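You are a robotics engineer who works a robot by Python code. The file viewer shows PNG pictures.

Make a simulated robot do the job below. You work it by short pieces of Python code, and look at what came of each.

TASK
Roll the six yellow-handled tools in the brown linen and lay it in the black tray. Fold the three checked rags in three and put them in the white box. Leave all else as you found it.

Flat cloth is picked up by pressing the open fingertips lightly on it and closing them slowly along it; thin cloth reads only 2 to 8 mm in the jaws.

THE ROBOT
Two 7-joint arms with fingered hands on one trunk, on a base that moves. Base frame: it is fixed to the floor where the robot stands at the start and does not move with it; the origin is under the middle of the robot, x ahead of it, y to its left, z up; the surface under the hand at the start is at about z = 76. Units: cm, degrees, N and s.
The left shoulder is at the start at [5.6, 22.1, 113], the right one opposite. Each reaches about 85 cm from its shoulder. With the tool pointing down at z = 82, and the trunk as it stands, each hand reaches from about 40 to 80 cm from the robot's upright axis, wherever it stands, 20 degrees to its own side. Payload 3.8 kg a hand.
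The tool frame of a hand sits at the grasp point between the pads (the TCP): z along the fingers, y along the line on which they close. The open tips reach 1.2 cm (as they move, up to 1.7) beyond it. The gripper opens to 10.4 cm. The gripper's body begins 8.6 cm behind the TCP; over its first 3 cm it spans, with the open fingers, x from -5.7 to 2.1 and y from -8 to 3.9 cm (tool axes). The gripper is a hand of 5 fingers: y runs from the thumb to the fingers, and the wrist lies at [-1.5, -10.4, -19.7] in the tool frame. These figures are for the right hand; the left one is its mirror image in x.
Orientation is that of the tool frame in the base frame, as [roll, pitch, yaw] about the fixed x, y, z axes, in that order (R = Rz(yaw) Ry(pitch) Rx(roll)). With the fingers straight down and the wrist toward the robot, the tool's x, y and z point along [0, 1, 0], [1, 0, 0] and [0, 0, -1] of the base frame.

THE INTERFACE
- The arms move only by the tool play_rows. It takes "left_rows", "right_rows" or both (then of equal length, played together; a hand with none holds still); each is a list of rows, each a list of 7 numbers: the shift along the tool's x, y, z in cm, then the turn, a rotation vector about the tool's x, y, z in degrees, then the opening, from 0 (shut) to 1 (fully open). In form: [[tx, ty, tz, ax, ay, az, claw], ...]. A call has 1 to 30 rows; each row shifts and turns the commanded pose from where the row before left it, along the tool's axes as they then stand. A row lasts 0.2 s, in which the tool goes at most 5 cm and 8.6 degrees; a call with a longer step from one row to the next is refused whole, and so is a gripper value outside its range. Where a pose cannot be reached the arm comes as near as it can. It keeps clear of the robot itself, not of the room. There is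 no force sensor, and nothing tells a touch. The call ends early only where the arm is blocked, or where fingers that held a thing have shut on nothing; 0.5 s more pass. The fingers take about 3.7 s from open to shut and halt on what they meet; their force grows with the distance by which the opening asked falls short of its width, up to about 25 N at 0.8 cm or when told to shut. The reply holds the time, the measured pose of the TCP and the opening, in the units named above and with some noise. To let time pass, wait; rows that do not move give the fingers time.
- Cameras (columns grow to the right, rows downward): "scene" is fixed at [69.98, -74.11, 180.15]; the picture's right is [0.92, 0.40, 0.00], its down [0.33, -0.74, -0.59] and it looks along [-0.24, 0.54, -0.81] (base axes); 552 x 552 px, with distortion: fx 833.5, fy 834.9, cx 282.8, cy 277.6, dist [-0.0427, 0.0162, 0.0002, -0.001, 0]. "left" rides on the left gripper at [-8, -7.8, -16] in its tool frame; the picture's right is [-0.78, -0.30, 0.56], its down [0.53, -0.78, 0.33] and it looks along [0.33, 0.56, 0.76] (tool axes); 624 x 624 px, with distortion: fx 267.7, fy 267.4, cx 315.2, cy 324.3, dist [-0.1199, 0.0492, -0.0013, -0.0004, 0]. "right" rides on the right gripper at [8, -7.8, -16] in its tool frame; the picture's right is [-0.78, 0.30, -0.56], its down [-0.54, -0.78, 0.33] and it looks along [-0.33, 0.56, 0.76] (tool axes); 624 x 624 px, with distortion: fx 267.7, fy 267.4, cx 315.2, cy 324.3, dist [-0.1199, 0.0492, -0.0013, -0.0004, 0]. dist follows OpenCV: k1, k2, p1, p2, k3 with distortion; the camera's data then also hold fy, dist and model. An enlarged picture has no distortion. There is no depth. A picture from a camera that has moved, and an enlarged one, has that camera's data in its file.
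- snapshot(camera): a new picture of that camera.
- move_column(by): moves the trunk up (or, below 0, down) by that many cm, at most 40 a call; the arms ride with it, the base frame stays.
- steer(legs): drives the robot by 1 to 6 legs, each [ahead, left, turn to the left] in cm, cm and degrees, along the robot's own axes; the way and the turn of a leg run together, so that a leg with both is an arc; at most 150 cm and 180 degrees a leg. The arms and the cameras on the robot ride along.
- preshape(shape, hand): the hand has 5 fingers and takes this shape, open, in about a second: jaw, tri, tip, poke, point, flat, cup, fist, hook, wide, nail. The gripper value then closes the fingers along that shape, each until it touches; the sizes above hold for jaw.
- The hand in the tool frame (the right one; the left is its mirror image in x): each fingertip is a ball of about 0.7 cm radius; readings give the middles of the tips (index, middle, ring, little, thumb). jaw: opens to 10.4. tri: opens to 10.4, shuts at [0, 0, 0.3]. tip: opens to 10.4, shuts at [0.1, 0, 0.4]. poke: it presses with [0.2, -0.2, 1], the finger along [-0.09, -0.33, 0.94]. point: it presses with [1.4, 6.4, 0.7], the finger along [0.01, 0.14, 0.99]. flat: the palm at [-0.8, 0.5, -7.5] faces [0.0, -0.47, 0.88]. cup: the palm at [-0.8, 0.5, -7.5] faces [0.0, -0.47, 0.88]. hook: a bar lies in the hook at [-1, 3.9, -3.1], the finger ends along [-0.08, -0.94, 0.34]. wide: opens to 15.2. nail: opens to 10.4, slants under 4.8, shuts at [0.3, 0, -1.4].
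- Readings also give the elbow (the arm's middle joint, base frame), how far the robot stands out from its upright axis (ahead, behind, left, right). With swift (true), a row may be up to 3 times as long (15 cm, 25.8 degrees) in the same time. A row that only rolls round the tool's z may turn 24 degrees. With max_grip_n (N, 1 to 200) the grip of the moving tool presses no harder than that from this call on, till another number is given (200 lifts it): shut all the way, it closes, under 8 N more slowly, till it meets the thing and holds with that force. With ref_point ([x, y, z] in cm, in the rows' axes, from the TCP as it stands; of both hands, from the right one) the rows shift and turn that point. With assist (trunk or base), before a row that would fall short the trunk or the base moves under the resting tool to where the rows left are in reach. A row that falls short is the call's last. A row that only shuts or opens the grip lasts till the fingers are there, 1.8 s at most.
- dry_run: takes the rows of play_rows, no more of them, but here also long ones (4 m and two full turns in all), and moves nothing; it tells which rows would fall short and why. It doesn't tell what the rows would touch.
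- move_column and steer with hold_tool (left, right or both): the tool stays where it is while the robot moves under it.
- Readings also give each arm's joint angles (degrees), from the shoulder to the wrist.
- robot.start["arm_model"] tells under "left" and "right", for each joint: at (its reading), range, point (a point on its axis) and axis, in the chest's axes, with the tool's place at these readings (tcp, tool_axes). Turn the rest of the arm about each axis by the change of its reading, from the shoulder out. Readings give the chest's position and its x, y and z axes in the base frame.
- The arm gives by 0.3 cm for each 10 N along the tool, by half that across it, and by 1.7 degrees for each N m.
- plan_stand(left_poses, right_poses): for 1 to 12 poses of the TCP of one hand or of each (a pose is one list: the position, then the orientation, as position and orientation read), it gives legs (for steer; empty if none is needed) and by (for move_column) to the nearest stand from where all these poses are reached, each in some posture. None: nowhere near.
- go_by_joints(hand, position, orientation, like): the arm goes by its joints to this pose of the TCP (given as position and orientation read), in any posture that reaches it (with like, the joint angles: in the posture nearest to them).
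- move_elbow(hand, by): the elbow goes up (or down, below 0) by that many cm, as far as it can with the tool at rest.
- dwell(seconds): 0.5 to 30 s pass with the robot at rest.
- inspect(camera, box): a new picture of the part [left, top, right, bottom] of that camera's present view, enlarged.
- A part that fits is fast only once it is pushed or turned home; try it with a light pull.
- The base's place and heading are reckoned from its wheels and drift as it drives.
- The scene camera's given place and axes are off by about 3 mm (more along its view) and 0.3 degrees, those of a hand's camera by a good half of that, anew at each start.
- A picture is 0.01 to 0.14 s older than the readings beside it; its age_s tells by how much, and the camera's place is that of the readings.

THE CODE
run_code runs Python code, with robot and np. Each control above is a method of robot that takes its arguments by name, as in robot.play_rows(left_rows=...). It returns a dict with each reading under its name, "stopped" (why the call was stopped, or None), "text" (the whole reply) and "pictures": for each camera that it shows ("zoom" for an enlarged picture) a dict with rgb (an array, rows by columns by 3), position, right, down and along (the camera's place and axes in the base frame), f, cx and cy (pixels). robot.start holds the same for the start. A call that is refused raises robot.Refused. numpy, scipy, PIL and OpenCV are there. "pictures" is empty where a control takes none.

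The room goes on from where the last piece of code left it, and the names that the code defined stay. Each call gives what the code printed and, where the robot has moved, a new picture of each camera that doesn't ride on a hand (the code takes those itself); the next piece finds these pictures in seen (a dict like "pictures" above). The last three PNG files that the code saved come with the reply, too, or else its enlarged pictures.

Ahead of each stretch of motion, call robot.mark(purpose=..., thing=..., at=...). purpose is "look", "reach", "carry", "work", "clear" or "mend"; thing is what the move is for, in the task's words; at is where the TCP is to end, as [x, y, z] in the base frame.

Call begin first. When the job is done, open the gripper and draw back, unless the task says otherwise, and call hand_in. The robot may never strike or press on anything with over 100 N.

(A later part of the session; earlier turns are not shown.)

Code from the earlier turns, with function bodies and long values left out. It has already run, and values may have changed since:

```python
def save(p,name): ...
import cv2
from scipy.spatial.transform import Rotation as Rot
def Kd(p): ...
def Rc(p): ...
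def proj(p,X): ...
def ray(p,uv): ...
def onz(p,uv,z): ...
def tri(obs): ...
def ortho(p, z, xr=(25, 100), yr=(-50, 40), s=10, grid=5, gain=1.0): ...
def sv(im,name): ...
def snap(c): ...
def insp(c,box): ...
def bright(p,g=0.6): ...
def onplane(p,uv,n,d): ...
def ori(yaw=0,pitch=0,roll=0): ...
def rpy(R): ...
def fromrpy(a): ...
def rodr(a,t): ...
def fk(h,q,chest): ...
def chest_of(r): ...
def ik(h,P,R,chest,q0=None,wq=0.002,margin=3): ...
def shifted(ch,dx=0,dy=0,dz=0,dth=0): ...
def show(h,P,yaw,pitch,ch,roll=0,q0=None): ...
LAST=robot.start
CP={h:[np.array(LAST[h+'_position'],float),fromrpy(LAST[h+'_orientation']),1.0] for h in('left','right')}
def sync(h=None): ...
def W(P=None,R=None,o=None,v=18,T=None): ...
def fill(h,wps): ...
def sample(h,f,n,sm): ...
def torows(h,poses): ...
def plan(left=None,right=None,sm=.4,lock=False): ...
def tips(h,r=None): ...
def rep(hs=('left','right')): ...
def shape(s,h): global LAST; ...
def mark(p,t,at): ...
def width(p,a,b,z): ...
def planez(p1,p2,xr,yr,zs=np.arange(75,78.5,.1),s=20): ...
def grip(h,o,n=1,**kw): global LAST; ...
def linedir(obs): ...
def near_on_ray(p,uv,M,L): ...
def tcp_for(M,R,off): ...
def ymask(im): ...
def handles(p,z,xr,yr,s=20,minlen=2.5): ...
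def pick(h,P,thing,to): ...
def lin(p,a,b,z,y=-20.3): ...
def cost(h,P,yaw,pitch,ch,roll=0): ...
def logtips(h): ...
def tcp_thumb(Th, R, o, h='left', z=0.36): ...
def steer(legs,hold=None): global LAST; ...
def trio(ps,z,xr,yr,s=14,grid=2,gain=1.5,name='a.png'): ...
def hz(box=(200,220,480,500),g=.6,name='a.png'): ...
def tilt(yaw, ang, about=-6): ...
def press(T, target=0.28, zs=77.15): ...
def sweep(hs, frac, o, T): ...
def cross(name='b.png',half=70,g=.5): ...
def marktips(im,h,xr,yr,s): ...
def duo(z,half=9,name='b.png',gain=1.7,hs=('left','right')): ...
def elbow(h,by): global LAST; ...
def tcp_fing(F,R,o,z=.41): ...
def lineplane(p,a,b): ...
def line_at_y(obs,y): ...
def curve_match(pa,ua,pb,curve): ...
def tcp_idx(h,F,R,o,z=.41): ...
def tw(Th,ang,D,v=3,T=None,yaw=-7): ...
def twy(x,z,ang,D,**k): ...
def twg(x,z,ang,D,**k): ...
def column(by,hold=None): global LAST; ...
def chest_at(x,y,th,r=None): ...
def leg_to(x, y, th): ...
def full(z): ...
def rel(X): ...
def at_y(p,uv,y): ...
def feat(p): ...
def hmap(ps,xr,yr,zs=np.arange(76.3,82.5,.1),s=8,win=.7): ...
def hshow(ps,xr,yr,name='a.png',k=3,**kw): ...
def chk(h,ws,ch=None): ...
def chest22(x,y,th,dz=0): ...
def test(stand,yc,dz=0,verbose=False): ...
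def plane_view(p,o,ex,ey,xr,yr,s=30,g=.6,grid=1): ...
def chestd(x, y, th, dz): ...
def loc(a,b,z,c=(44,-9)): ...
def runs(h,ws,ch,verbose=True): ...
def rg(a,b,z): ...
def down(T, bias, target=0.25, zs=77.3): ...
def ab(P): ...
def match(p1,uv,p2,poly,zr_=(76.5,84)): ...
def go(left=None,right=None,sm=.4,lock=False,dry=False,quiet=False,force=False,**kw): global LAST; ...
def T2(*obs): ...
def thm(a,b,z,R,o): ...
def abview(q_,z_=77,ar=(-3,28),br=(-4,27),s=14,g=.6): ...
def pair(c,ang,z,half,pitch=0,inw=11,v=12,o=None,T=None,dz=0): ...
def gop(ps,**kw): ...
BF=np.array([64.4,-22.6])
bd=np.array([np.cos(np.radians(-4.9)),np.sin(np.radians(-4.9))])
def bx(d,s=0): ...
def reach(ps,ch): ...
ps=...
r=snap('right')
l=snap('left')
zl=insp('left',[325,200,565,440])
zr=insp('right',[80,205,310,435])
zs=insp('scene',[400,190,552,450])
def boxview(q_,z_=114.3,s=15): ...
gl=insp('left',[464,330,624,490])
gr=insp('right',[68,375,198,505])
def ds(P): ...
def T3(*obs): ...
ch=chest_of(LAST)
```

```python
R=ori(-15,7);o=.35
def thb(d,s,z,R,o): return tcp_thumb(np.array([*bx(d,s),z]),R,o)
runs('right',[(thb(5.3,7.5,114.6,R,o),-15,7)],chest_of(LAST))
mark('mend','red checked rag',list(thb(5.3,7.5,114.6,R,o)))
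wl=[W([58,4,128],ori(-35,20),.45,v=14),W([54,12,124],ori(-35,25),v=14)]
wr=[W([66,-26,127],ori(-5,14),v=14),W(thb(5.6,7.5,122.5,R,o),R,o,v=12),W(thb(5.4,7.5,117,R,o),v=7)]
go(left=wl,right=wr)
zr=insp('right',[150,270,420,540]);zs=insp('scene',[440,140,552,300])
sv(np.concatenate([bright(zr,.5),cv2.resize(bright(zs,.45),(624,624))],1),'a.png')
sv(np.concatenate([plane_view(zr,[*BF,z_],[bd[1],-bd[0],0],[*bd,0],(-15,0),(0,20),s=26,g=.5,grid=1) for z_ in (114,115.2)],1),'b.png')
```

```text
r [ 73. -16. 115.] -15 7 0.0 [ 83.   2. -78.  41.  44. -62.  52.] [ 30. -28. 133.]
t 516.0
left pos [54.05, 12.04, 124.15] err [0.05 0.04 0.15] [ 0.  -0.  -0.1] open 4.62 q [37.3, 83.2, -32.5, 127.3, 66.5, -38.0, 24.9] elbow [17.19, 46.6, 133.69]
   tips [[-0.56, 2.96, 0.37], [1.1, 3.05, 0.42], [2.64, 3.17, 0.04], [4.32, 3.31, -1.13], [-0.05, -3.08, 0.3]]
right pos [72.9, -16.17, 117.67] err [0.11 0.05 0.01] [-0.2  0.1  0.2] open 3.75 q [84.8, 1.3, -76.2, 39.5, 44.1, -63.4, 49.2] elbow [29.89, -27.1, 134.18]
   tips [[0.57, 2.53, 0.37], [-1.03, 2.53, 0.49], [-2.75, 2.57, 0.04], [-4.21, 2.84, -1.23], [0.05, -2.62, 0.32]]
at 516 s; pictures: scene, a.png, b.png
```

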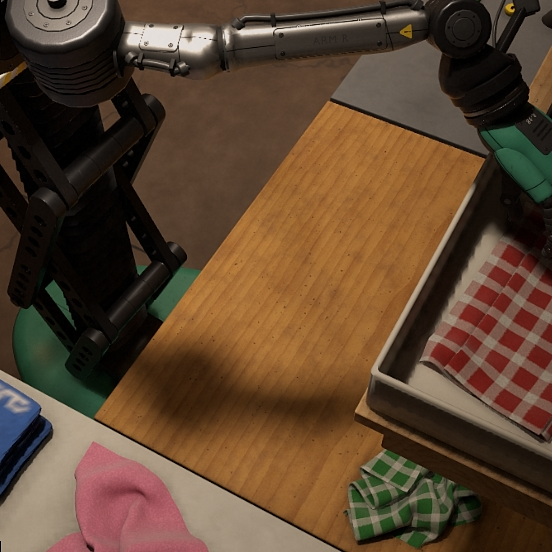

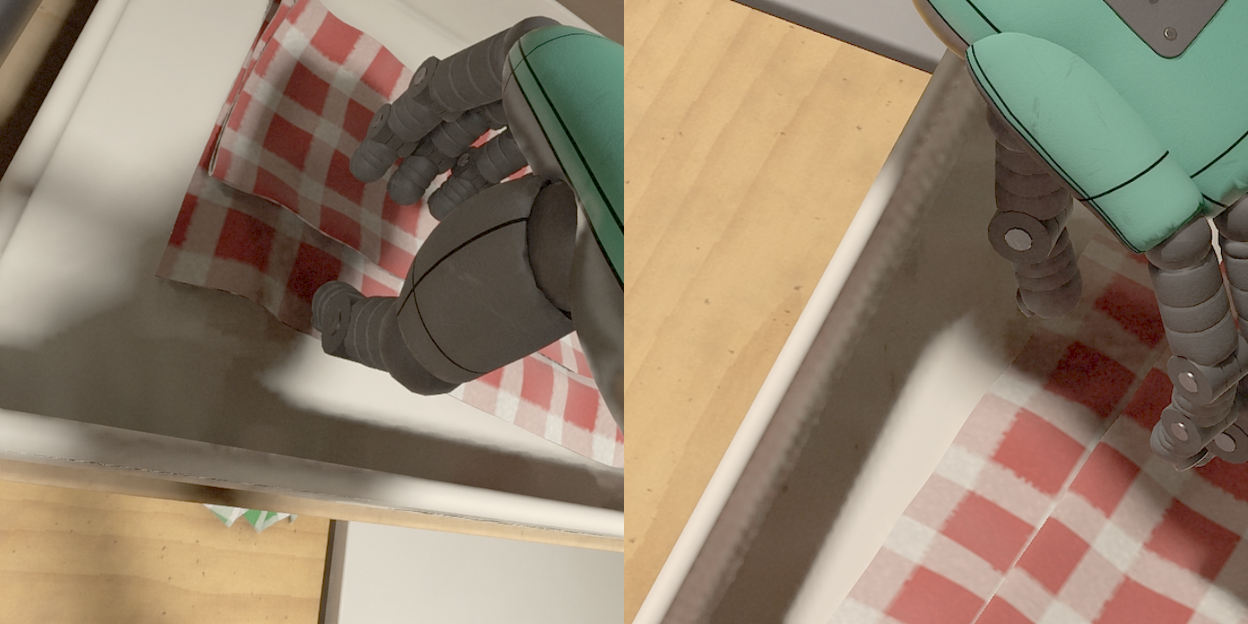

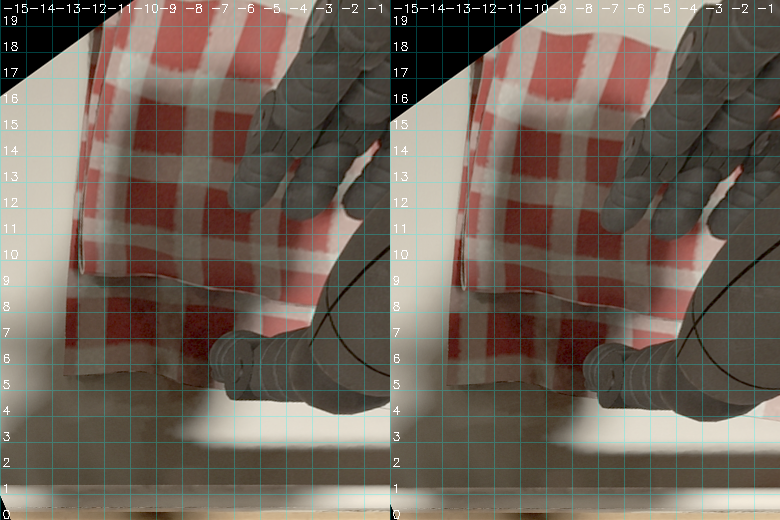

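```python
go(right=[W(thb(5.9,7.6,114.7,R,o),v=3.5)],sm=.2)
for i in range(3):
    e=LAST['right_position'][2]-CP['right'][0][2]-.01;print('press',round(e,2))
    if e>.09: break
    go(right=[W(CP['right'][0]+[0,0,-.2],v=2)],sm=0,quiet=True)
print([ds(t) for t in tips('right')])
zr=insp('right',[150,270,420,540]);zs=insp('scene',[440,140,552,300])
sv(np.concatenate([bright(zr,.5),cv2.resize(bright(zs,.45),(624,624))],1),'a.png')
```

```text
t 517.3
right pos [73.23, -16.07, 115.76] err [-0.07  0.1   0.4 ] [-0.2  0.1  0.3] open 3.75 q [83.4, -0.8, -76.2, 35.4, 43.3, -60.5, 48.4] elbow [29.9, -26.0, 133.38]
   tips [[0.57, 2.53, 0.37], [-1.03, 2.53, 0.49], [-2.75, 2.57, 0.04], [-4.21, 2.84, -1.23], [-0.08, -2.65, 0.38]]
press 0.39
[array([ 10.9,   7.4, 115.7]), array([ 10.6,   5.8, 115.6]), array([ 10.3,   4.1, 116. ]), array([ 10.2,   2.7, 117.3]), array([  5.7,   7.6, 115.1])]
at 517 s; pictures: scene, a.png
```

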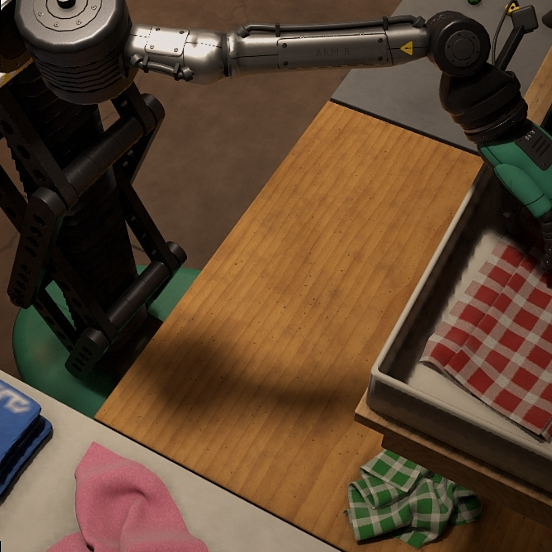

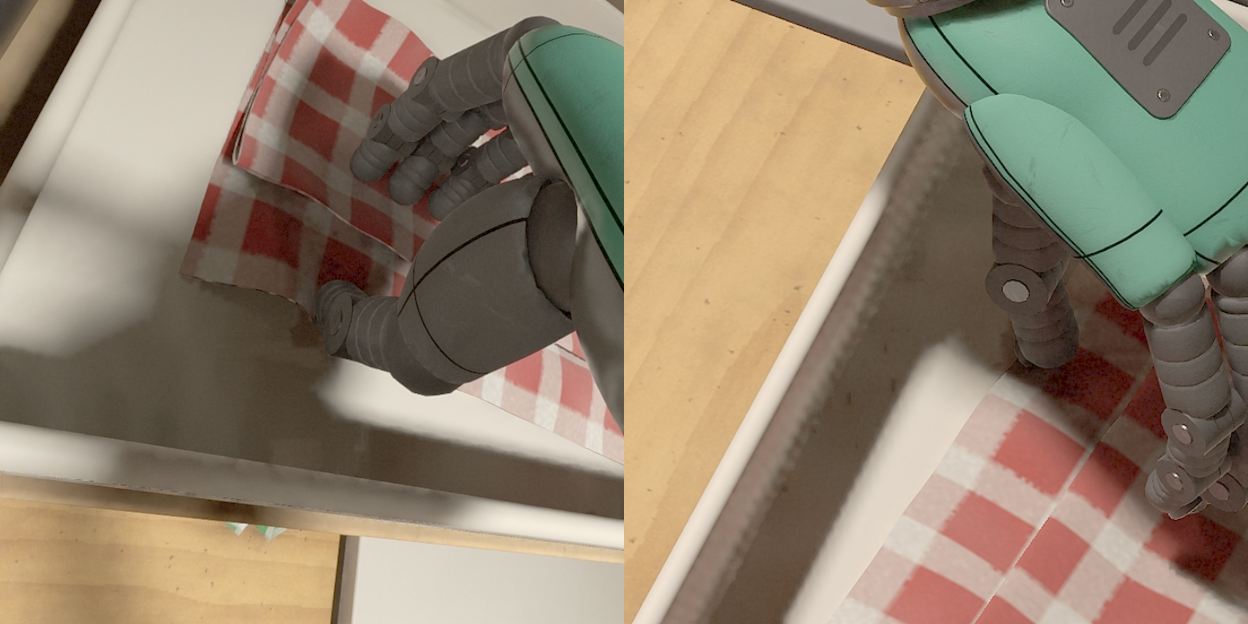

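```python
R2=ori(-15,5)
go(right=[W(CP['right'][0]+[0,0,.15],R2,v=2)],sm=0)
y=CP['right'][1][:,1]*[1,1,0]
go(right=[W(CP['right'][0]-y*1.2+[0,0,-.05],ori(-15,8),o=.12,T=1.4)],sm=0)
zr=insp('right',[150,270,420,540]);zs=insp('scene',[400,190,552,450])
sv(np.concatenate([bright(zr,.5),cv2.resize(bright(zs,.45),(624,624))],1),'a.png');print([ds(t) for t in tips('right')])
```

```text
t 517.9
right pos [73.25, -16.11, 115.68] err [-0.05  0.06  0.17] [ 0.1  0.4 -0.1] open 3.57 q [84.3, -3.8, -74.8, 29.3, 45.6, -60.5, 44.9] elbow [29.99, -24.61, 134.0]
   tips [[0.57, 2.53, 0.37], [-1.03, 2.53, 0.49], [-2.75, 2.57, 0.04], [-4.21, 2.84, -1.23], [-0.13, -2.51, 0.22]]
t 519.8
right pos [72.15, -15.84, 115.59] err [0.   0.02 0.13] [-0.   0.3 -0.1] open 1.29 q [84.4, 4.0, -82.2, 44.9, 45.4, -62.1, 55.1] elbow [29.69, -28.4, 133.61]
   tips [[0.61, 1.31, 0.39], [-1.12, 1.29, 0.26], [-2.73, 1.44, 0.09], [-4.14, 1.48, -1.15], [0.0, -1.14, 0.21]]
[array([  8.6,   7.8, 115.4]), array([  8.2,   6.1, 115.5]), array([  8.1,   4.5, 115.7]), array([  7.7,   3.1, 116.9]), array([  6.1,   7.6, 115.2])]
at 520 s; pictures: scene, a.png
```

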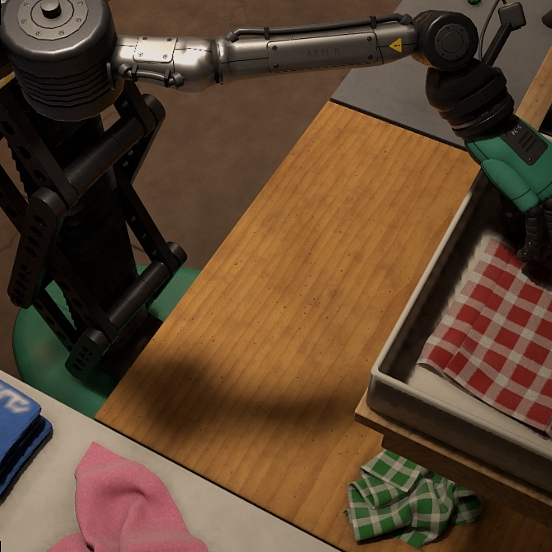

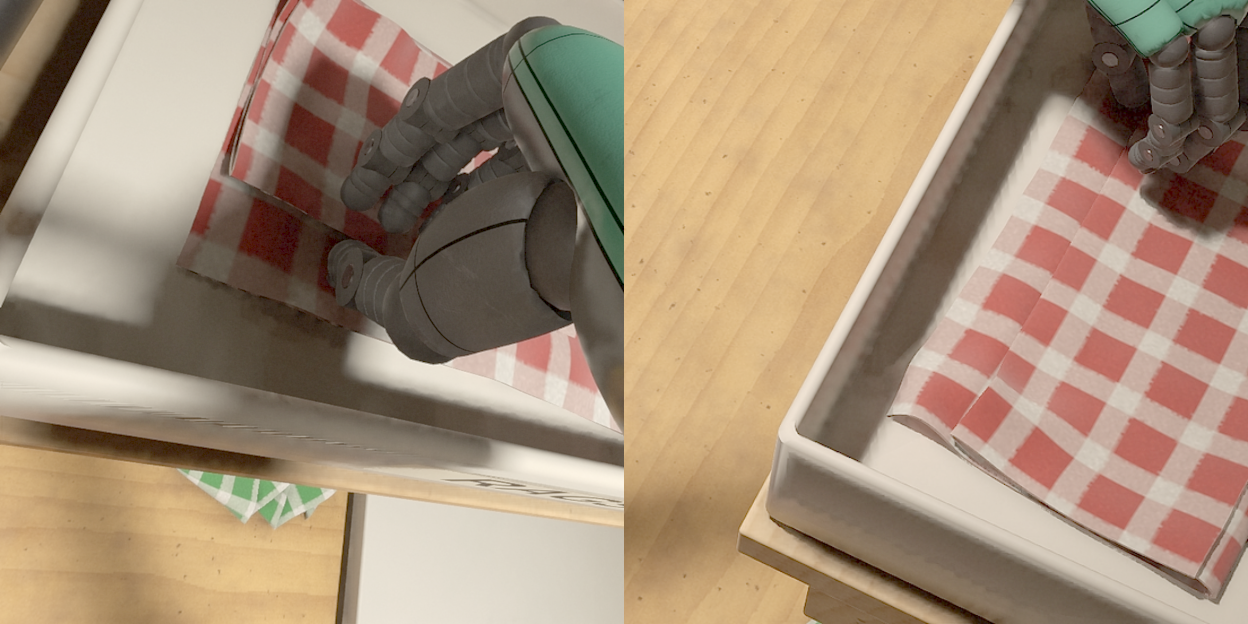

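```python
zr=insp('right',[170,230,440,500])
sv(np.concatenate([plane_view(zr,[*BF,z_],[bd[1],-bd[0],0],[*bd,0],(-15,0),(0,22),s=26,g=.5,grid=1) for z_ in (114.3,115.3)],1),'b.png')
sv(plane_view(zs,[*BF,114.3],[bd[1],-bd[0],0],[*bd,0],(-15,17),(0,20),s=26,g=.5,grid=1),'a.png')
```

```text
at 520 s; pictures: b.png, a.png
```

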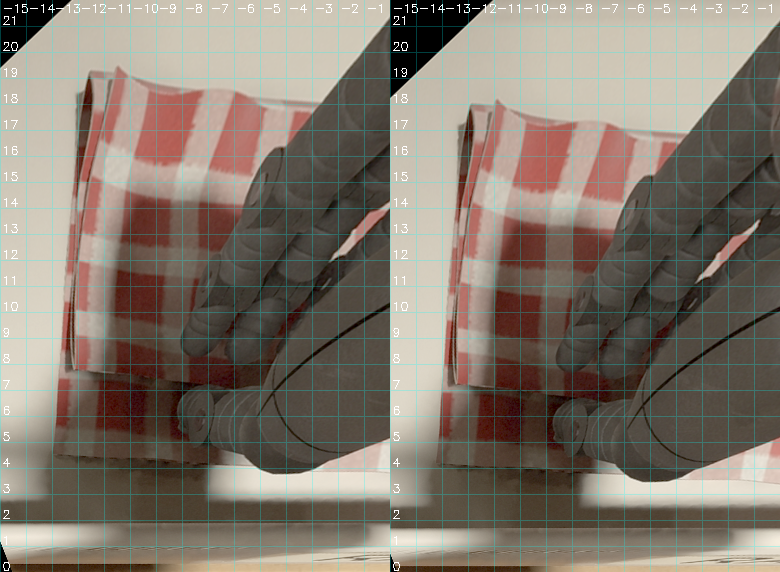

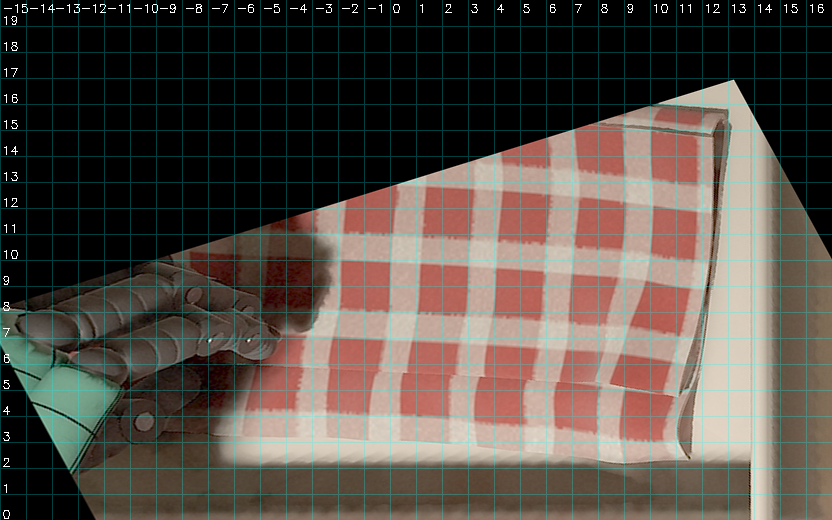

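```python
R=ori(-9,8);o=.42
mark('mend','red checked rag',list(thb(5.3,.5,115,R,o)))
go(right=[W(CP['right'][0]+[0,0,1.8],v=6),W(thb(5.35,.5,117,R,o),R,o,v=8),W(thb(5.35,.5,114.8,R,o),v=3.5)],sm=.25)
print([ds(t) for t in tips('right')])
o2=.15;R2=ori(-9,11)
go(right=[W(thb(5.2,.5,114.72,R2,o2),R2,o=o2,T=1.6)],sm=0)
print([ds(t) for t in tips('right')])
zr=insp('right',[120,230,440,550]);zs=insp('scene',[400,190,552,450])
sv(np.concatenate([plane_view(zr,[*BF,z_],[bd[1],-bd[0],0],[*bd,0],(-15,3),(0,22),s=24,g=.5,grid=1) for z_ in (114.3,115.5)],1),'b.png')
sv(plane_view(zs,[*BF,114.3],[bd[1],-bd[0],0],[*bd,0],(-15,17),(0,20),s=26,g=.5,grid=1),'a.png')
```

```text
t 522.8
right pos [72.54, -22.91, 115.82] err [-0.    0.09  0.26] [-0.   0.4 -0.3] open 4.35 q [82.6, 13.7, -77.7, 48.6, 49.6, -57.1, 41.6] elbow [28.58, -33.3, 132.89]
   tips [[0.6, 2.92, 0.4], [-1.06, 2.88, 0.37], [-2.85, 2.89, 0.08], [-4.19, 3.06, -1.18], [0.01, -2.86, 0.3]]
[array([ 11.1,   0.8, 115.8]), array([ 11. ,  -0.9, 115.8]), array([ 10.8,  -2.7, 116.1]), array([ 10.7,  -4. , 117.4]), array([  5.4,   0.6, 115.1])]
t 524.9
right pos [70.98, -22.67, 115.53] err [-0.01  0.09  0.17] [-0.2  0.2  0.2] open 1.77 q [81.8, 20.1, -80.6, 61.0, 45.3, -56.9, 49.8] elbow [27.4, -36.3, 132.39]
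   tips [[0.65, 1.52, 0.38], [-1.1, 1.67, 0.29], [-2.76, 1.39, 0.0], [-4.19, 1.6, -1.21], [-0.01, -1.08, 0.15]]
[array([  8.2,   1. , 115.4]), array([  8.2,  -0.7, 115.6]), array([  7.7,  -2.4, 115.8]), array([  7.6,  -3.8, 117. ]), array([  5.5,   0.6, 115.2])]
at 525 s; pictures: scene, b.png, a.png
```

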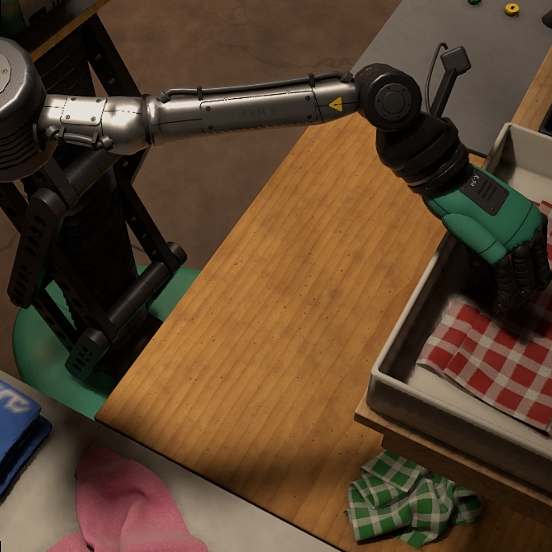

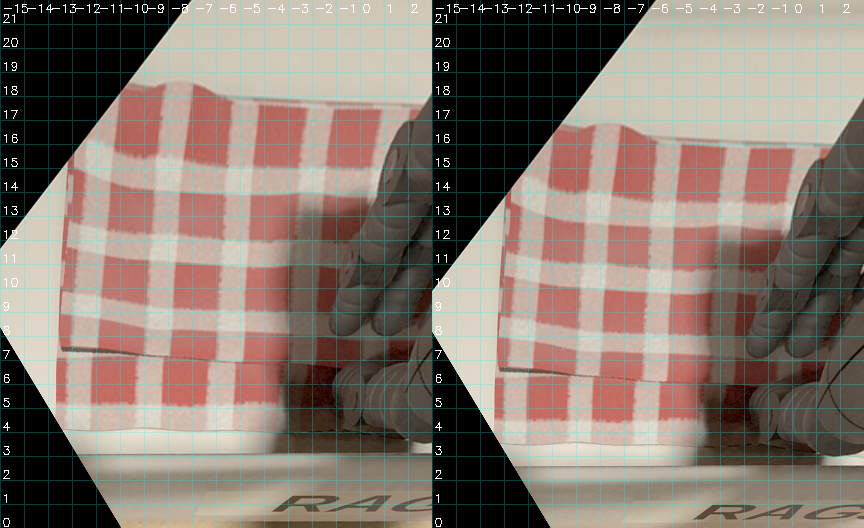

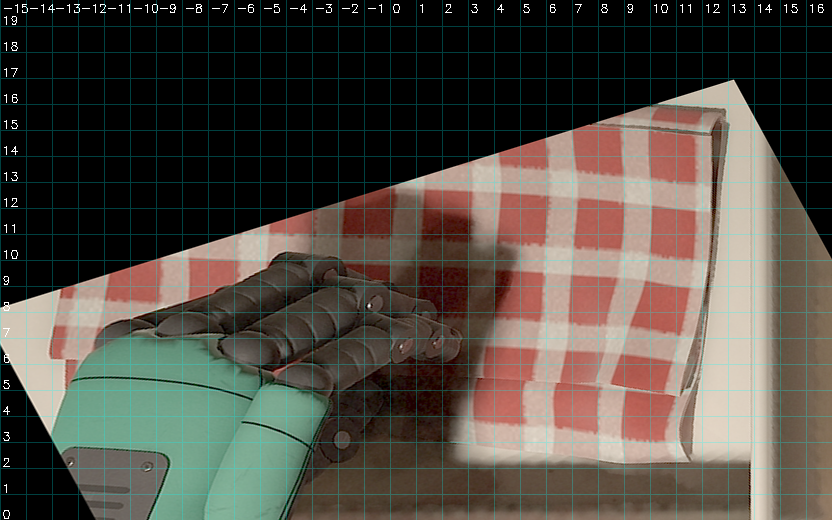

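```python
zs=insp('scene',[335,450,437,552])
print('A',tri([(gr,(458,567)),(zs,(155,478))]),'B',tri([(gr,(361,377)),(gl,(392,271))]))
mark('clear','red checked rag',[55,-28,120])
wr=[W(CP['right'][0]+[.3,0,2],o=.2,v=6),W([70,-23,123],ori(-9,12),.3,v=10),W([56,-27,122],ori(-12,28),.35,v=16),W([53,-30,103],ori(-15,35),v=18)]
wl=[W([50,8,112],ori(-30,20,-20),v=12)]
go(left=wl,right=wr)
mark('reach','green checked rag',[55,-31,90])
column(-12)
zr=snap('right');zs=insp('scene',[335,450,437,552])
sv(np.concatenate([bright(zr,.6),cv2.resize(bright(zs,.6),(624,624))],1),'a.png')
```

```text
A (array([ 65.23, -39.32,  79.47]), [0.22, 0.22]) B (array([ 69.05, -31.59,  78.08]), [0.23, 0.23])
t 528.7
left pos [50.0, 8.02, 112.13] err [0.   0.02 0.13] [-0.2 -0.  -0.2] open 4.62 q [25.3, 79.3, -41.2, 123.8, 70.3, -22.5, 25.2] elbow [17.2, 46.1, 130.49]
   tips [[-0.56, 2.96, 0.37], [1.1, 3.05, 0.42], [2.64, 3.17, 0.04], [4.32, 3.31, -1.13], [-0.05, -3.08, 0.3]]
right pos [52.98, -29.93, 103.11] err [-0.02  0.07  0.11] [0.1 0.4 0. ] open 3.39 q [57.2, 54.7, -92.3, 111.5, -18.0, -64.0, 103.0] elbow [13.1, -49.12, 125.61]
   tips [[0.66, 2.51, 0.39], [-1.03, 2.5, 0.41], [-2.85, 2.66, 0.02], [-4.12, 2.78, -1.22], [-0.04, -2.5, 0.24]]
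None [-31.1, 14.6] [1.79, -2.49, 123.92] [[0.9858, -0.1579, -0.0574], [0.1582, 0.9874, 0.0], [0.0566, -0.009, 0.9984]] [57.0, 37.0, 58.0, 49.0]
left pos [49.98, 8.01, 100.31] err [0. 0. 0.] [0. 0. 0.] open 4.62 q [19.2, 82.2, -32.3, 127.4, 68.6, -21.7, 28.1] elbow [17.71, 46.5, 119.08]
   tips [[-0.56, 2.96, 0.37], [1.1, 3.05, 0.42], [2.64, 3.17, 0.04], [4.32, 3.31, -1.13], [-0.05, -3.08, 0.3]]
right pos [52.94, -29.97, 91.31] err [0. 0. 0.] [0. 0. 0.] open 3.39 q [16.0, 44.4, -41.5, 115.4, -25.2, -55.6, 74.1] elbow [6.21, -44.92, 102.5]
   tips [[0.66, 2.51, 0.39], [-1.03, 2.5, 0.41], [-2.85, 2.66, 0.02], [-4.12, 2.78, -1.22], [-0.04, -2.5, 0.24]]
at 531 s; pictures: scene, a.png
```

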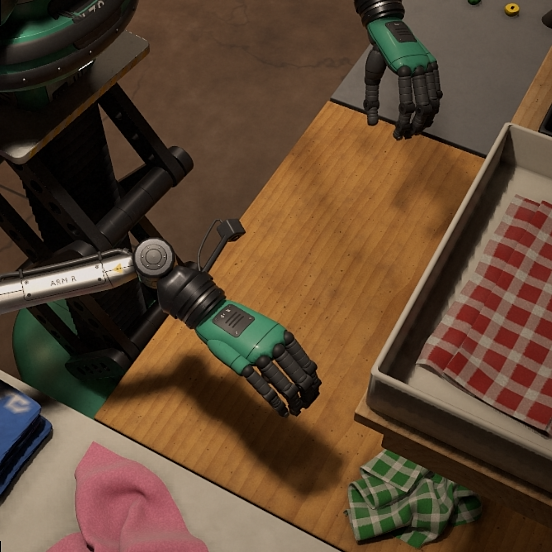

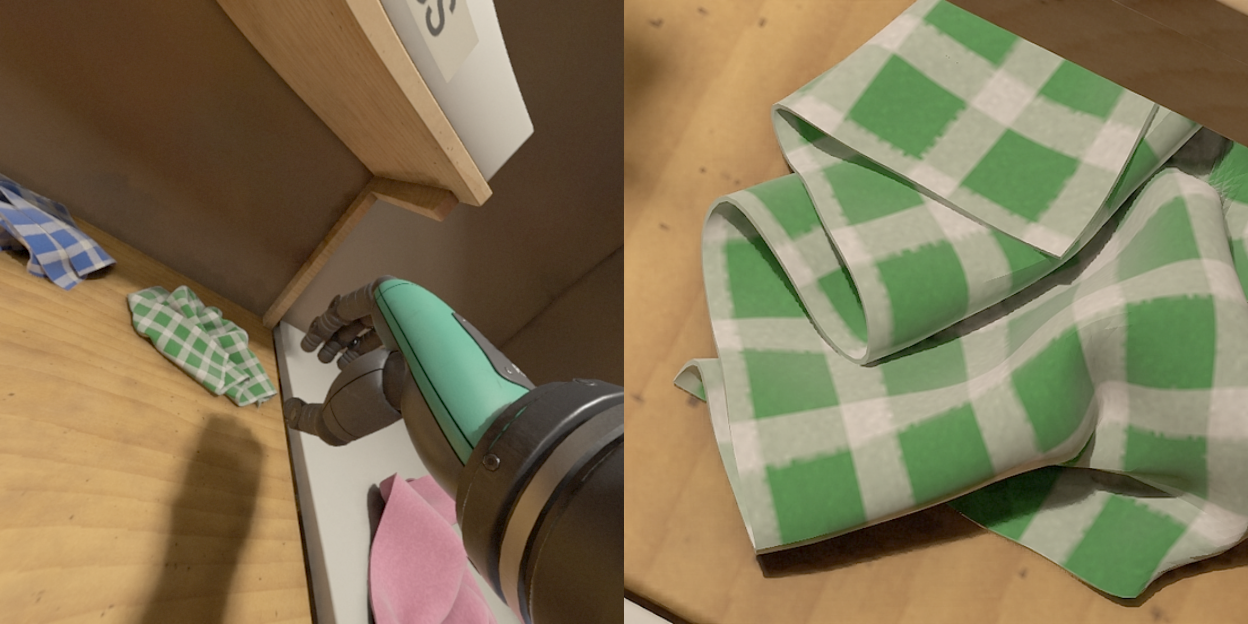

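```python
r=snap('right');s0=snap('scene');l=snap('left')
sv(np.concatenate([bright(l),bright(r)],1),'a.png');sv(bright(s0),'b.png')
print(r['position'],r['along'],l['position'],l['along'])
```

```text
[ 39.96 -18.22  99.92] [ 0.7751 -0.5528 -0.3059] [ 37.37  12.98 114.3 ] [ 0.7247 -0.3604 -0.5872]
at 531 s; pictures: a.png, b.png
```

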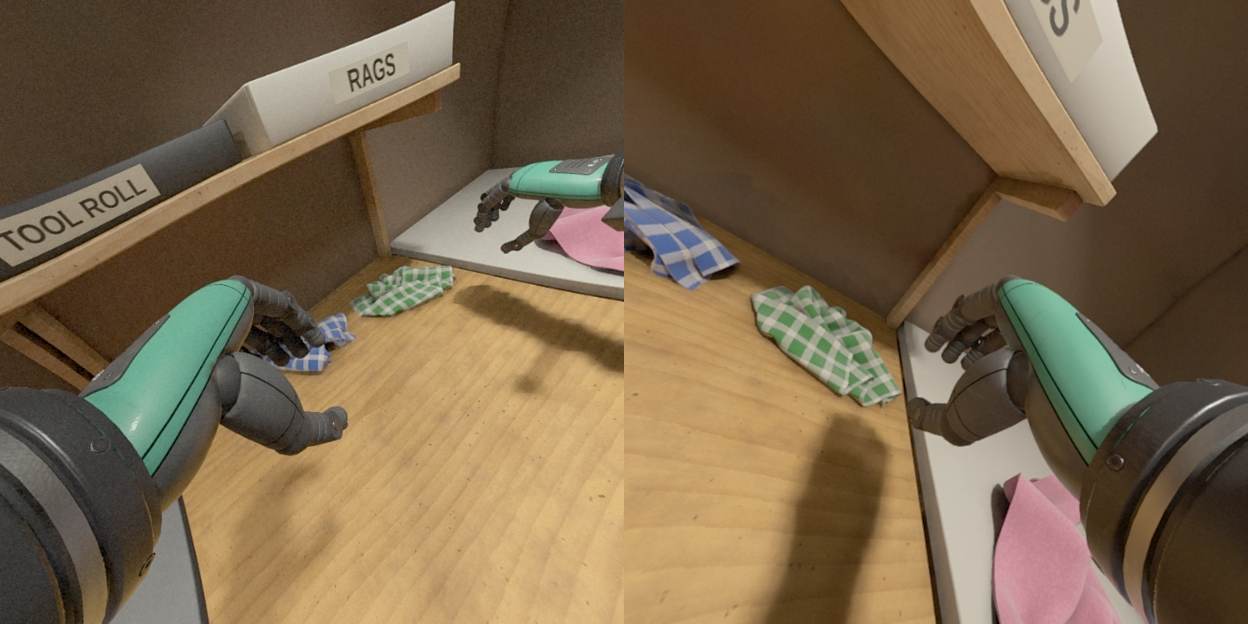

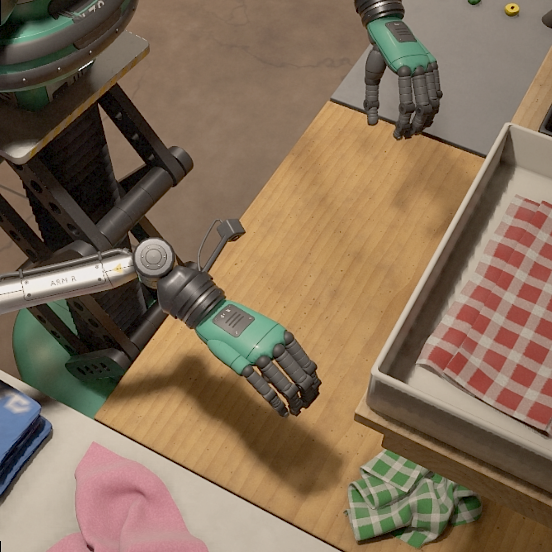

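```python
zr=insp('right',[120,260,290,430]);zl=insp('left',[345,235,465,355]);zs_=insp('scene',[335,402,485,552])
sv(bright(zr,.7),'a.png');sv(bright(zl,.7),'b.png');sv(bright(zs_,.7),'c.png');print(np.shape(zr['rgb']),np.shape(zl['rgb']),np.shape(zs_['rgb']))
```

```text
(624, 624, 3) (624, 624, 3) (552, 552, 3)
at 531 s; pictures: a.png, b.png, c.png
```

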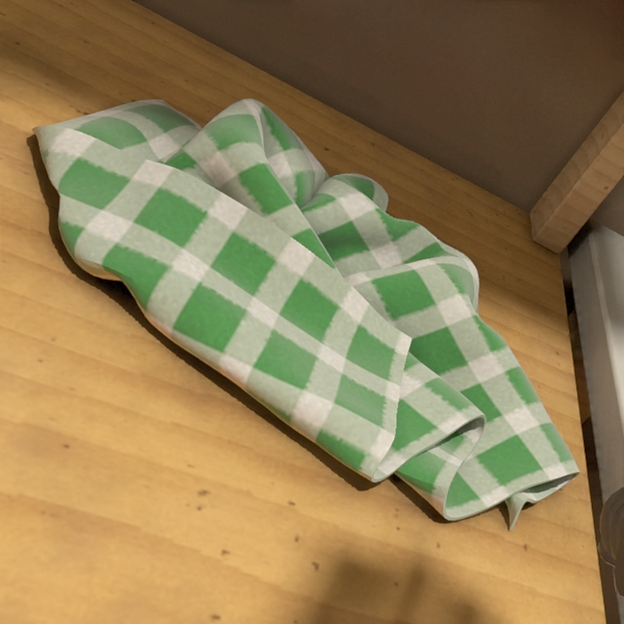

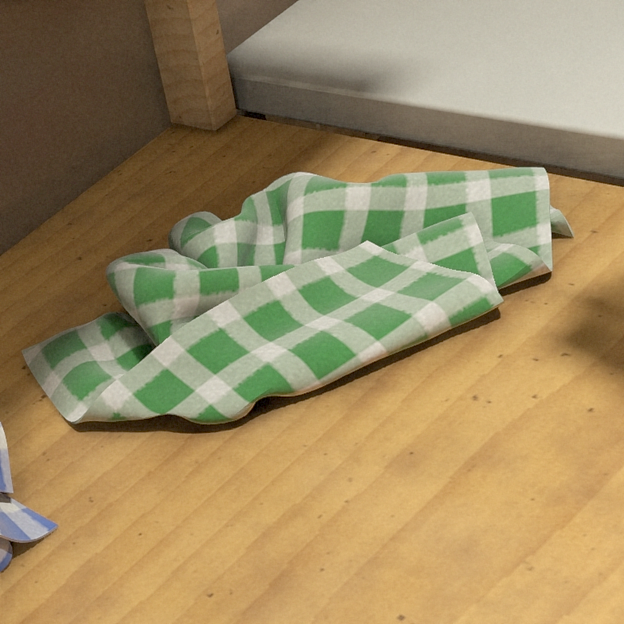

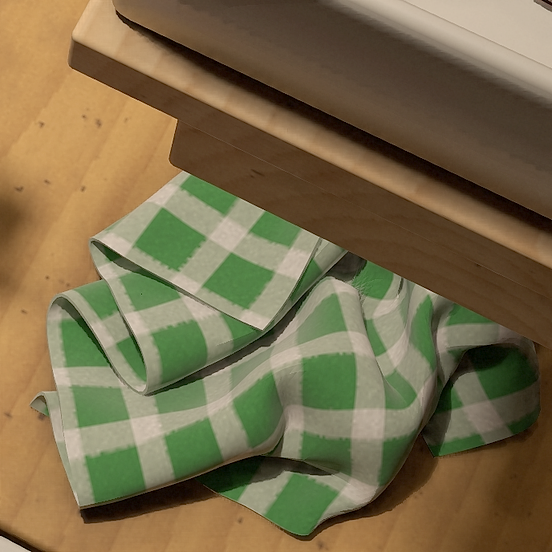

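```python
pts={'tip':((511,530),(573,237),(32,405)),'foldA':((578,473),(548,168),(80,506)),'B':((411,340),(367,241),(265,333)),'f1':((376,481),(502,303),(92,241)),'f2':((484,420),(470,213),(150,392)),'f3':((448,519),(551,273),(50,305))}
for k_,(a,b,c) in pts.items():
    print(k_,tri([(zr,a),(zl,b),(zs_,c)]),tri([(zr,a),(zs_,c)]))
print(onz(zs_,(310,535),77),onz(zs_,(205,487),77),onz(zs_,(435,457),77),onz(zs_,(525,432),77))
print('far left corner',tri([(zr,(36,129)),(zl,(72,421))]),tri([(zr,(162,100)),(zl,(24,352))]))
```

```text
tip (array([ 62.04, -36.09,  76.94]), [0.04, 0.24, 0.28]) (array([ 61.91, -36.12,  76.98]), [0.15, 0.15])
foldA (array([ 64.81, -39.09,  78.06]), [0.18, 0.11, 0.23]) (array([ 64.77, -39.08,  77.98]), [0.19, 0.19])
B (array([ 68.63, -31.1 ,  78.67]), [0.08, 0.3, 0.23]) (array([ 68.45, -31.14,  78.66]), [0.07, 0.07])
f1 (array([ 61.86, -30.03,  77.78]), [0.16, 0.32, 0.21]) (array([ 61.67, -30.12,  77.94]), [0.02, 0.02])
f2 (array([ 65.74, -34.49,  78.42]), [0.16, 0.27, 0.34]) (array([ 65.6 , -34.49,  78.32]), [0.22, 0.22])
f3 (array([ 61.28, -32.81,  77.55]), [0.18, 0.29, 0.17]) (array([ 61.11, -32.89,  77.71]), [0.02, 0.02])
[ 72.08483645 -36.66797681  77.        ] [ 68.27423366 -36.54611185  77.        ] [ 75.18716585 -32.36853565  77.        ] [ 77.78565241 -30.26648538  77.        ]
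far left corner (array([ 75.53, -17.11,  76.59]), [0.08, 0.08]) (array([ 81.76, -20.47,  76.39]), [0.04, 0.04])
at 531 s; pictures: none, as the robot has not moved
```

```python
print(match(zr,(230,215),zl,[(367,241),(280,280),(205,318),(150,352),(100,395)]))
for uv in [(345,292),(295,255),(230,200),(150,162)]:
    print(uv,match(zr,uv,zl,[(367,241),(280,275),(205,315),(150,352),(100,395)]))
for (x,y,th,dz) in [(3,-2.95,-9,-12),(3,-2.95,-9,-22),(3,-2.95,-9,-30),(3,-2.95,-19,-22),(3,-2.95,-25,-22),(2,-12,-12,-22)]:
    ch=chestd(x,y,th,dz);print(x,y,th,dz,[ (yw,pi,runs('left',[((60,-20,90),yw,pi),((67.7,-29.6,78),yw,pi)],ch,False)[-1]) for yw in (-20,-40,-60) for pi in (0,15)])
p=robot.plan_stand(left_poses=[[67.7,-29.6,78,*Rot.from_matrix(ori(-50,0)).as_euler('xyz',degrees=True)]]);print(p['text'])
```

```text
(array([ 75.0822963 , -24.25678091,  76.5       ]), np.float64(0.5))
(345, 292) (array([ 72.95604345, -29.34913845,  76.5       ]), np.float64(6.8))
(295, 255) (array([ 74.13606505, -27.07732416,  76.5       ]), np.float64(3.3))
(230, 200) (array([ 72.44832431, -23.51926307,  78.88      ]), np.float64(0.2))
(150, 162) (array([ 73.8627346 , -20.70833464,  78.16      ]), np.float64(0.1))
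3 -2.95 -9 -12 [(-20, 0, 6.4), (-20, 15, 4.5), (-40, 0, 6.2), (-40, 15, 4.1), (-60, 0, 7.0), (-60, 15, 5.3)]
3 -2.95 -9 -22 [(-20, 0, 2.3), (-20, 15, 0.0), (-40, 0, 2.0), (-40, 15, 0.0), (-60, 0, 2.9), (-60, 15, 0.4)]
3 -2.95 -9 -30 [(-20, 0, 0.4), (-20, 15, 0.0), (-40, 0, 0.0), (-40, 15, 0.0), (-60, 0, 0.7), (-60, 15, 0.0)]
3 -2.95 -19 -22 [(-20, 0, 0.0), (-20, 15, 0.0), (-40, 0, 0.0), (-40, 15, 0.0), (-60, 0, 0.0), (-60, 15, 0.0)]
3 -2.95 -25 -22 [(-20, 0, 0.0), (-20, 15, 0.0), (-40, 0, 0.0), (-40, 15, 0.0), (-60, 0, 0.0), (-60, 15, 0.0)]
2 -12 -12 -22 [(-20, 0, 0.0), (-20, 15, 0.0), (-40, 0, 0.0), (-40, 15, 0.0), (-60, 0, 0.0), (-60, 15, 0.0)]
legs: [[0.0, 0.0, -15.0]]
by: -30.0
at 531 s; pictures: scene
```

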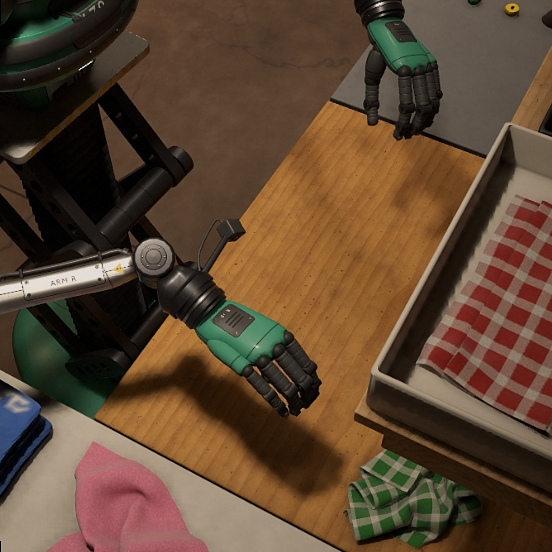

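```python
chA=chest_of(LAST);chB=chestd(3,-2.95,-9,-27)
print('now',chA[0],chestd(3,-2.95,-9,-12)[0])
runs('left',[((55,-12,99),-40,15),((60,-22,99),-50,12)],chA)
print();runs('left',[((60,-22,84),-50,12),((67,-28.5,82),-50,8),((67,-28.5,78),-50,8),((62,-27,86),-50,12),((56,-26,94),-50,20)],chB)
print();runs('left',[((56,-26,109),-50,20),((50,-25,110),-55,25)],chA)
print();runs('right',[((46,-34,94),-45,0,65),((43,-31,90),-50,0,70),((50,-26,87),-50,0,70)],chA)
print();runs('right',[((46,-34,94),-45,0,65),((43,-31,90),-50,0,70)],chB)
```

```text
now [  1.79  -2.49 123.92] [  2.53309278  -2.87604916 123.90909091]
l [ 55 -12  99] -40 15 0.0 [ 50.  31. -56. 108.  30. -63.  33.] [ 31.  28. 107.]
l [ 60 -22  99] -50 12 0.0 [ 62.  10. -58.  78.  42. -56.  15.] [ 35.  17. 110.]

l [ 60 -22  84] -50 12 0.0 [ 69.  15. -61.  89.  40. -60.  22.] [38. 19. 94.]
l [ 67. -28.  82.] -50 8 0.0 [ 79.  -7. -59.  47.  47. -51.   5.] [39.  8. 98.]
l [ 67. -28.  78.] -50 8 0.0 [ 76.  -8. -60.  43.  47. -47.   3.] [38.  7. 97.]
l [ 62 -27  86] -50 12 0.0 [ 73.   4. -59.  75.  39. -60.  18.] [39. 13. 95.]
l [ 56 -26  94] -50 20 0.0 [ 71.  10. -56.  98.  33. -68.  29.] [39. 16. 95.]

l [ 56 -26 109] -50 20 0.0 [ 69.  10. -61.  89.  38. -60.  28.] [ 36.  17. 113.]
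l [ 50 -25 110] -55 25 0.0 [ 64.  17. -61. 105.  35. -60.  31.] [ 36.  20. 111.]

r [ 46 -34  94] -45 0 0.0 [-22.  49.  -1. 121.  14. -19. 105.] [ -7. -46. 105.]
r [ 43 -31  90] -50 0 0.0 [-28.  30.  -1. 121.   3. -12. 100.] [-11. -37. 101.]
r [ 50 -26  87] -50 0 0.0 [-13.  19. -10. 108.  -3. -15.  96.] [ -4. -33.  96.]

r [ 46 -34  94] -45 0 1.1 [ -6.  26.  24. 141.  48. -58.  67.] [ -1. -39.  83.]
r [ 43 -31  90] -50 0 3.2 [-17.   6.  21. 141.  51. -45.  47.] [ -6. -28.  81.]
at 531 s; pictures: none, as the robot has not moved
```

```python
runs('right',[((47,-35,105),-35,10,50)],chA);runs('right',[((47,-35,90),-35,10,50)],chB)
mark('reach','green rag',[67,-28.5,78])
ok=go(left=[W([54,-6,100],ori(-38,16,-8),.35,v=16),W([59,-21,99.5],ori(-50,12),.25,v=14)],right=[W([49,-33.5,99],ori(-26,22,25),.32,v=10),W([47,-35,105],ori(-35,10,50),.3,v=8)],lock=True)
if ok: column(-15)
```

```text
r [ 47 -35 105] -35 10 0.0 [-12.  49.  12. 130.  44. -44.  66.] [ -3. -47. 105.]
r [ 47 -35  90] -35 10 0.0 [-11.  40.  21. 138.  46. -50.  60.] [ -2. -44.  87.]
t 533.8
left pos [59.14, -20.97, 99.21] err [ 0.14  0.03 -0.29] [0.2 0.4 0.4] open 2.61 q [59.5, 12.0, -56.5, 81.7, 40.5, -59.0, 15.2] elbow [34.59, 18.4, 109.0]
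   tips [[-0.59, 2.04, 0.41], [1.1, 2.03, 0.42], [2.69, 2.09, -0.07], [4.27, 2.28, -1.17], [-0.01, -2.14, 0.24]]
right pos [47.06, -34.97, 104.8] err [ 0.06  0.03 -0.2 ] [ 0.1 -0.1 -0. ] open 3.09 q [-28.1, 77.6, 17.0, 130.2, 29.4, -27.1, 103.3] elbow [-2.69, -53.19, 117.7]
   tips [[0.6, 2.25, 0.42], [-1.09, 2.35, 0.42], [-2.76, 2.46, -0.01], [-4.28, 2.59, -1.15], [-0.04, -2.41, 0.34]]
None [-16.1, 29.6] [6.59, -3.25, 108.39] [[0.9619, -0.1541, -0.2258], [0.1582, 0.9874, 0.0001], [0.223, -0.0358, 0.9742]] [64.0, 37.0, 36.0, 52.0]
left pos [59.0, -21.01, 84.48] err [0. 0. 0.] [0. 0. 0.] open 2.61 q [57.0, 8.2, -45.0, 95.2, 29.5, -71.0, 11.9] elbow [35.81, 16.59, 87.9]
   tips [[-0.59, 2.04, 0.41], [1.1, 2.03, 0.42], [2.69, 2.09, -0.07], [4.27, 2.28, -1.17], [-0.01, -2.14, 0.24]]
right pos [47.03, -34.92, 89.98] err [0. 0. 0.] [0. 0. 0.] open 3.09 q [-15.9, 48.1, 24.8, 139.9, 46.6, -44.4, 66.8] elbow [-3.1, -46.9, 89.91]
   tips [[0.6, 2.25, 0.42], [-1.09, 2.35, 0.42], [-2.76, 2.46, -0.01], [-4.28, 2.59, -1.15], [-0.04, -2.41, 0.34]]
at 536 s; pictures: scene
```

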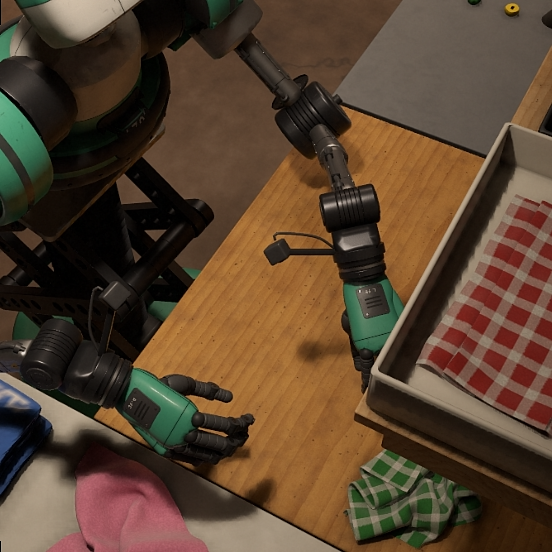

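```python
l=snap('left');r=snap('right')
def around(c,p,P,half):
    u=proj(p,[P])[0];n=np.shape(p['rgb'])[0];u=np.clip(u,half,n-half)
    return insp(c,[int(u[0]-half),int(u[1]-half),int(u[0]+half),int(u[1]+half)])
zl2=around('left',l,[67,-29,78],90);zr2=around('right',r,[67,-29,78],75)
sv(np.concatenate([bright(l),bright(r)],1),'a.png');sv(np.concatenate([bright(zl2,.7),bright(zr2,.7)],1),'b.png')
print(proj(zl2,[[68.55,-31.1,78.67]]),proj(zr2,[[68.55,-31.1,78.67]]))
```

```text
[[288.77975625 254.16540547]] [[364.72321136 258.95725482]]
at 536 s; pictures: a.png, b.png
```

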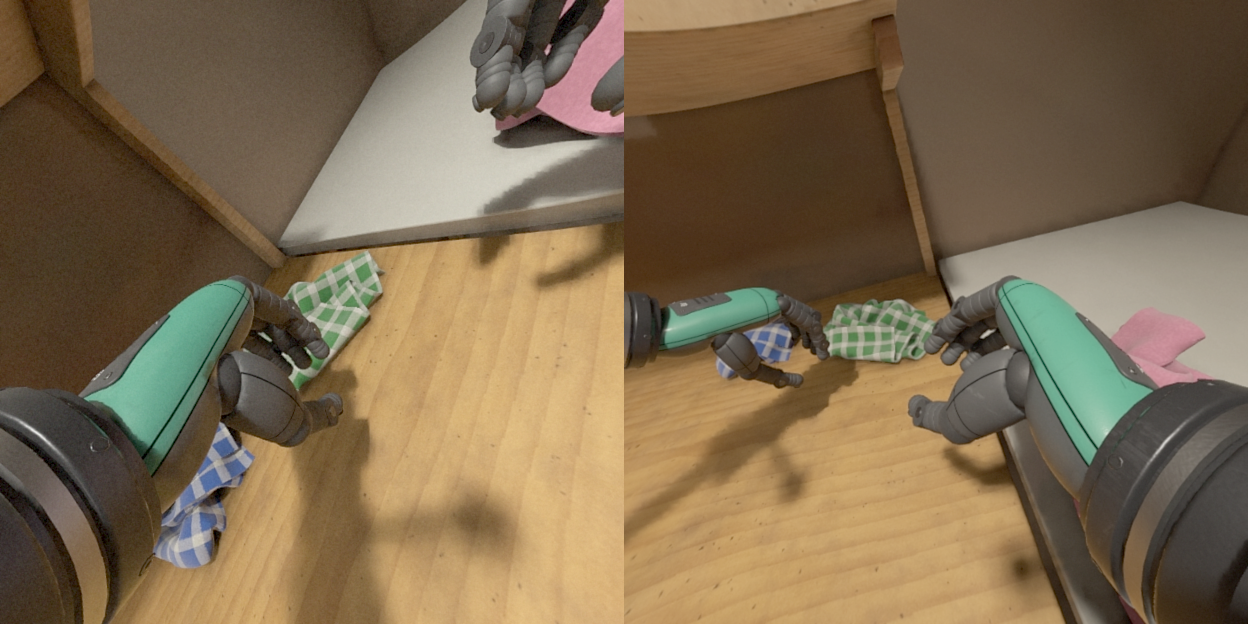

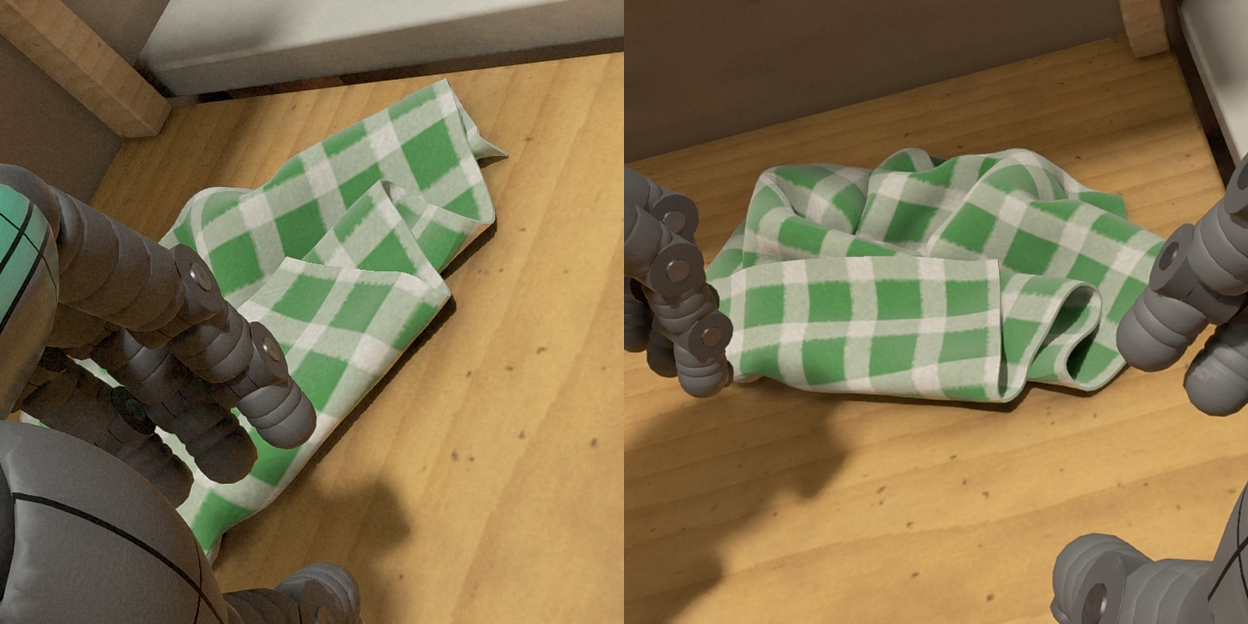

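```python
B,res=tri([(zl2,(286,256)),(zr2,(375,260)),(zs_,(265,333))]);print(B,res,tri([(zl2,(286,256)),(zs_,(265,333))]))
Bc=np.array([68.55,-31.1]);Rg=ori(-50,8)
I=np.array([*(Bc+.9*np.array([np.cos(np.radians(117)),np.sin(np.radians(117))])),78.5])
Pg=I-Rg@np.array([-.59,2.04,.41]);print(Pg,Pg+Rg@np.array([0,-2.14,.24]))
go(left=[W(Pg+[-1.5,1,3.5],ori(-50,9),v=14),W(Pg+[0,0,1.7],Rg,v=6)]);print(tips('left').round(2))
l=snap('left');r=snap('right');zl3=around('left',l,[67,-29,78],80);zr3=around('right',r,[67,-29,78],55)
sv(np.concatenate([bright(zl3,.7),bright(zr3,.7)],1),'b.png')
print(proj(zl3,[[68.55,-31.1,78.67]]),proj(zr3,[[68.55,-31.1,78.67]]))
```

```text
[ 68.53 -31.23  78.59] [0.25, 0.25, 0.13] (array([ 68.51, -31.09,  78.68]), [0.14, 0.14])
[ 67.25817131 -28.32761592  78.62209678] [ 65.91746284 -26.72982178  78.08660201]
t 538.4
left pos [67.33, -28.27, 80.08] err [ 0.07  0.06 -0.24] [-0.4  0.3  0.2] open 2.61 q [78.0, -5.3, -59.7, 50.0, 45.4, -51.1, 7.2] elbow [39.6, 8.5, 96.61]
   tips [[-0.59, 2.04, 0.41], [1.1, 2.03, 0.42], [2.69, 2.09, -0.07], [4.27, 2.28, -1.17], [-0.01, -2.14, 0.24]]
[[ 68.22 -30.24  79.97]
 [ 69.5  -29.14  79.94]
 [ 70.72 -28.1   80.42]
 [ 71.95 -27.1   81.52]
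 [ 65.97 -26.69  79.54]]
[[263.68219189 189.7516249 ]] [[380.84217905 238.00053535]]
at 538 s; pictures: scene, b.png
```

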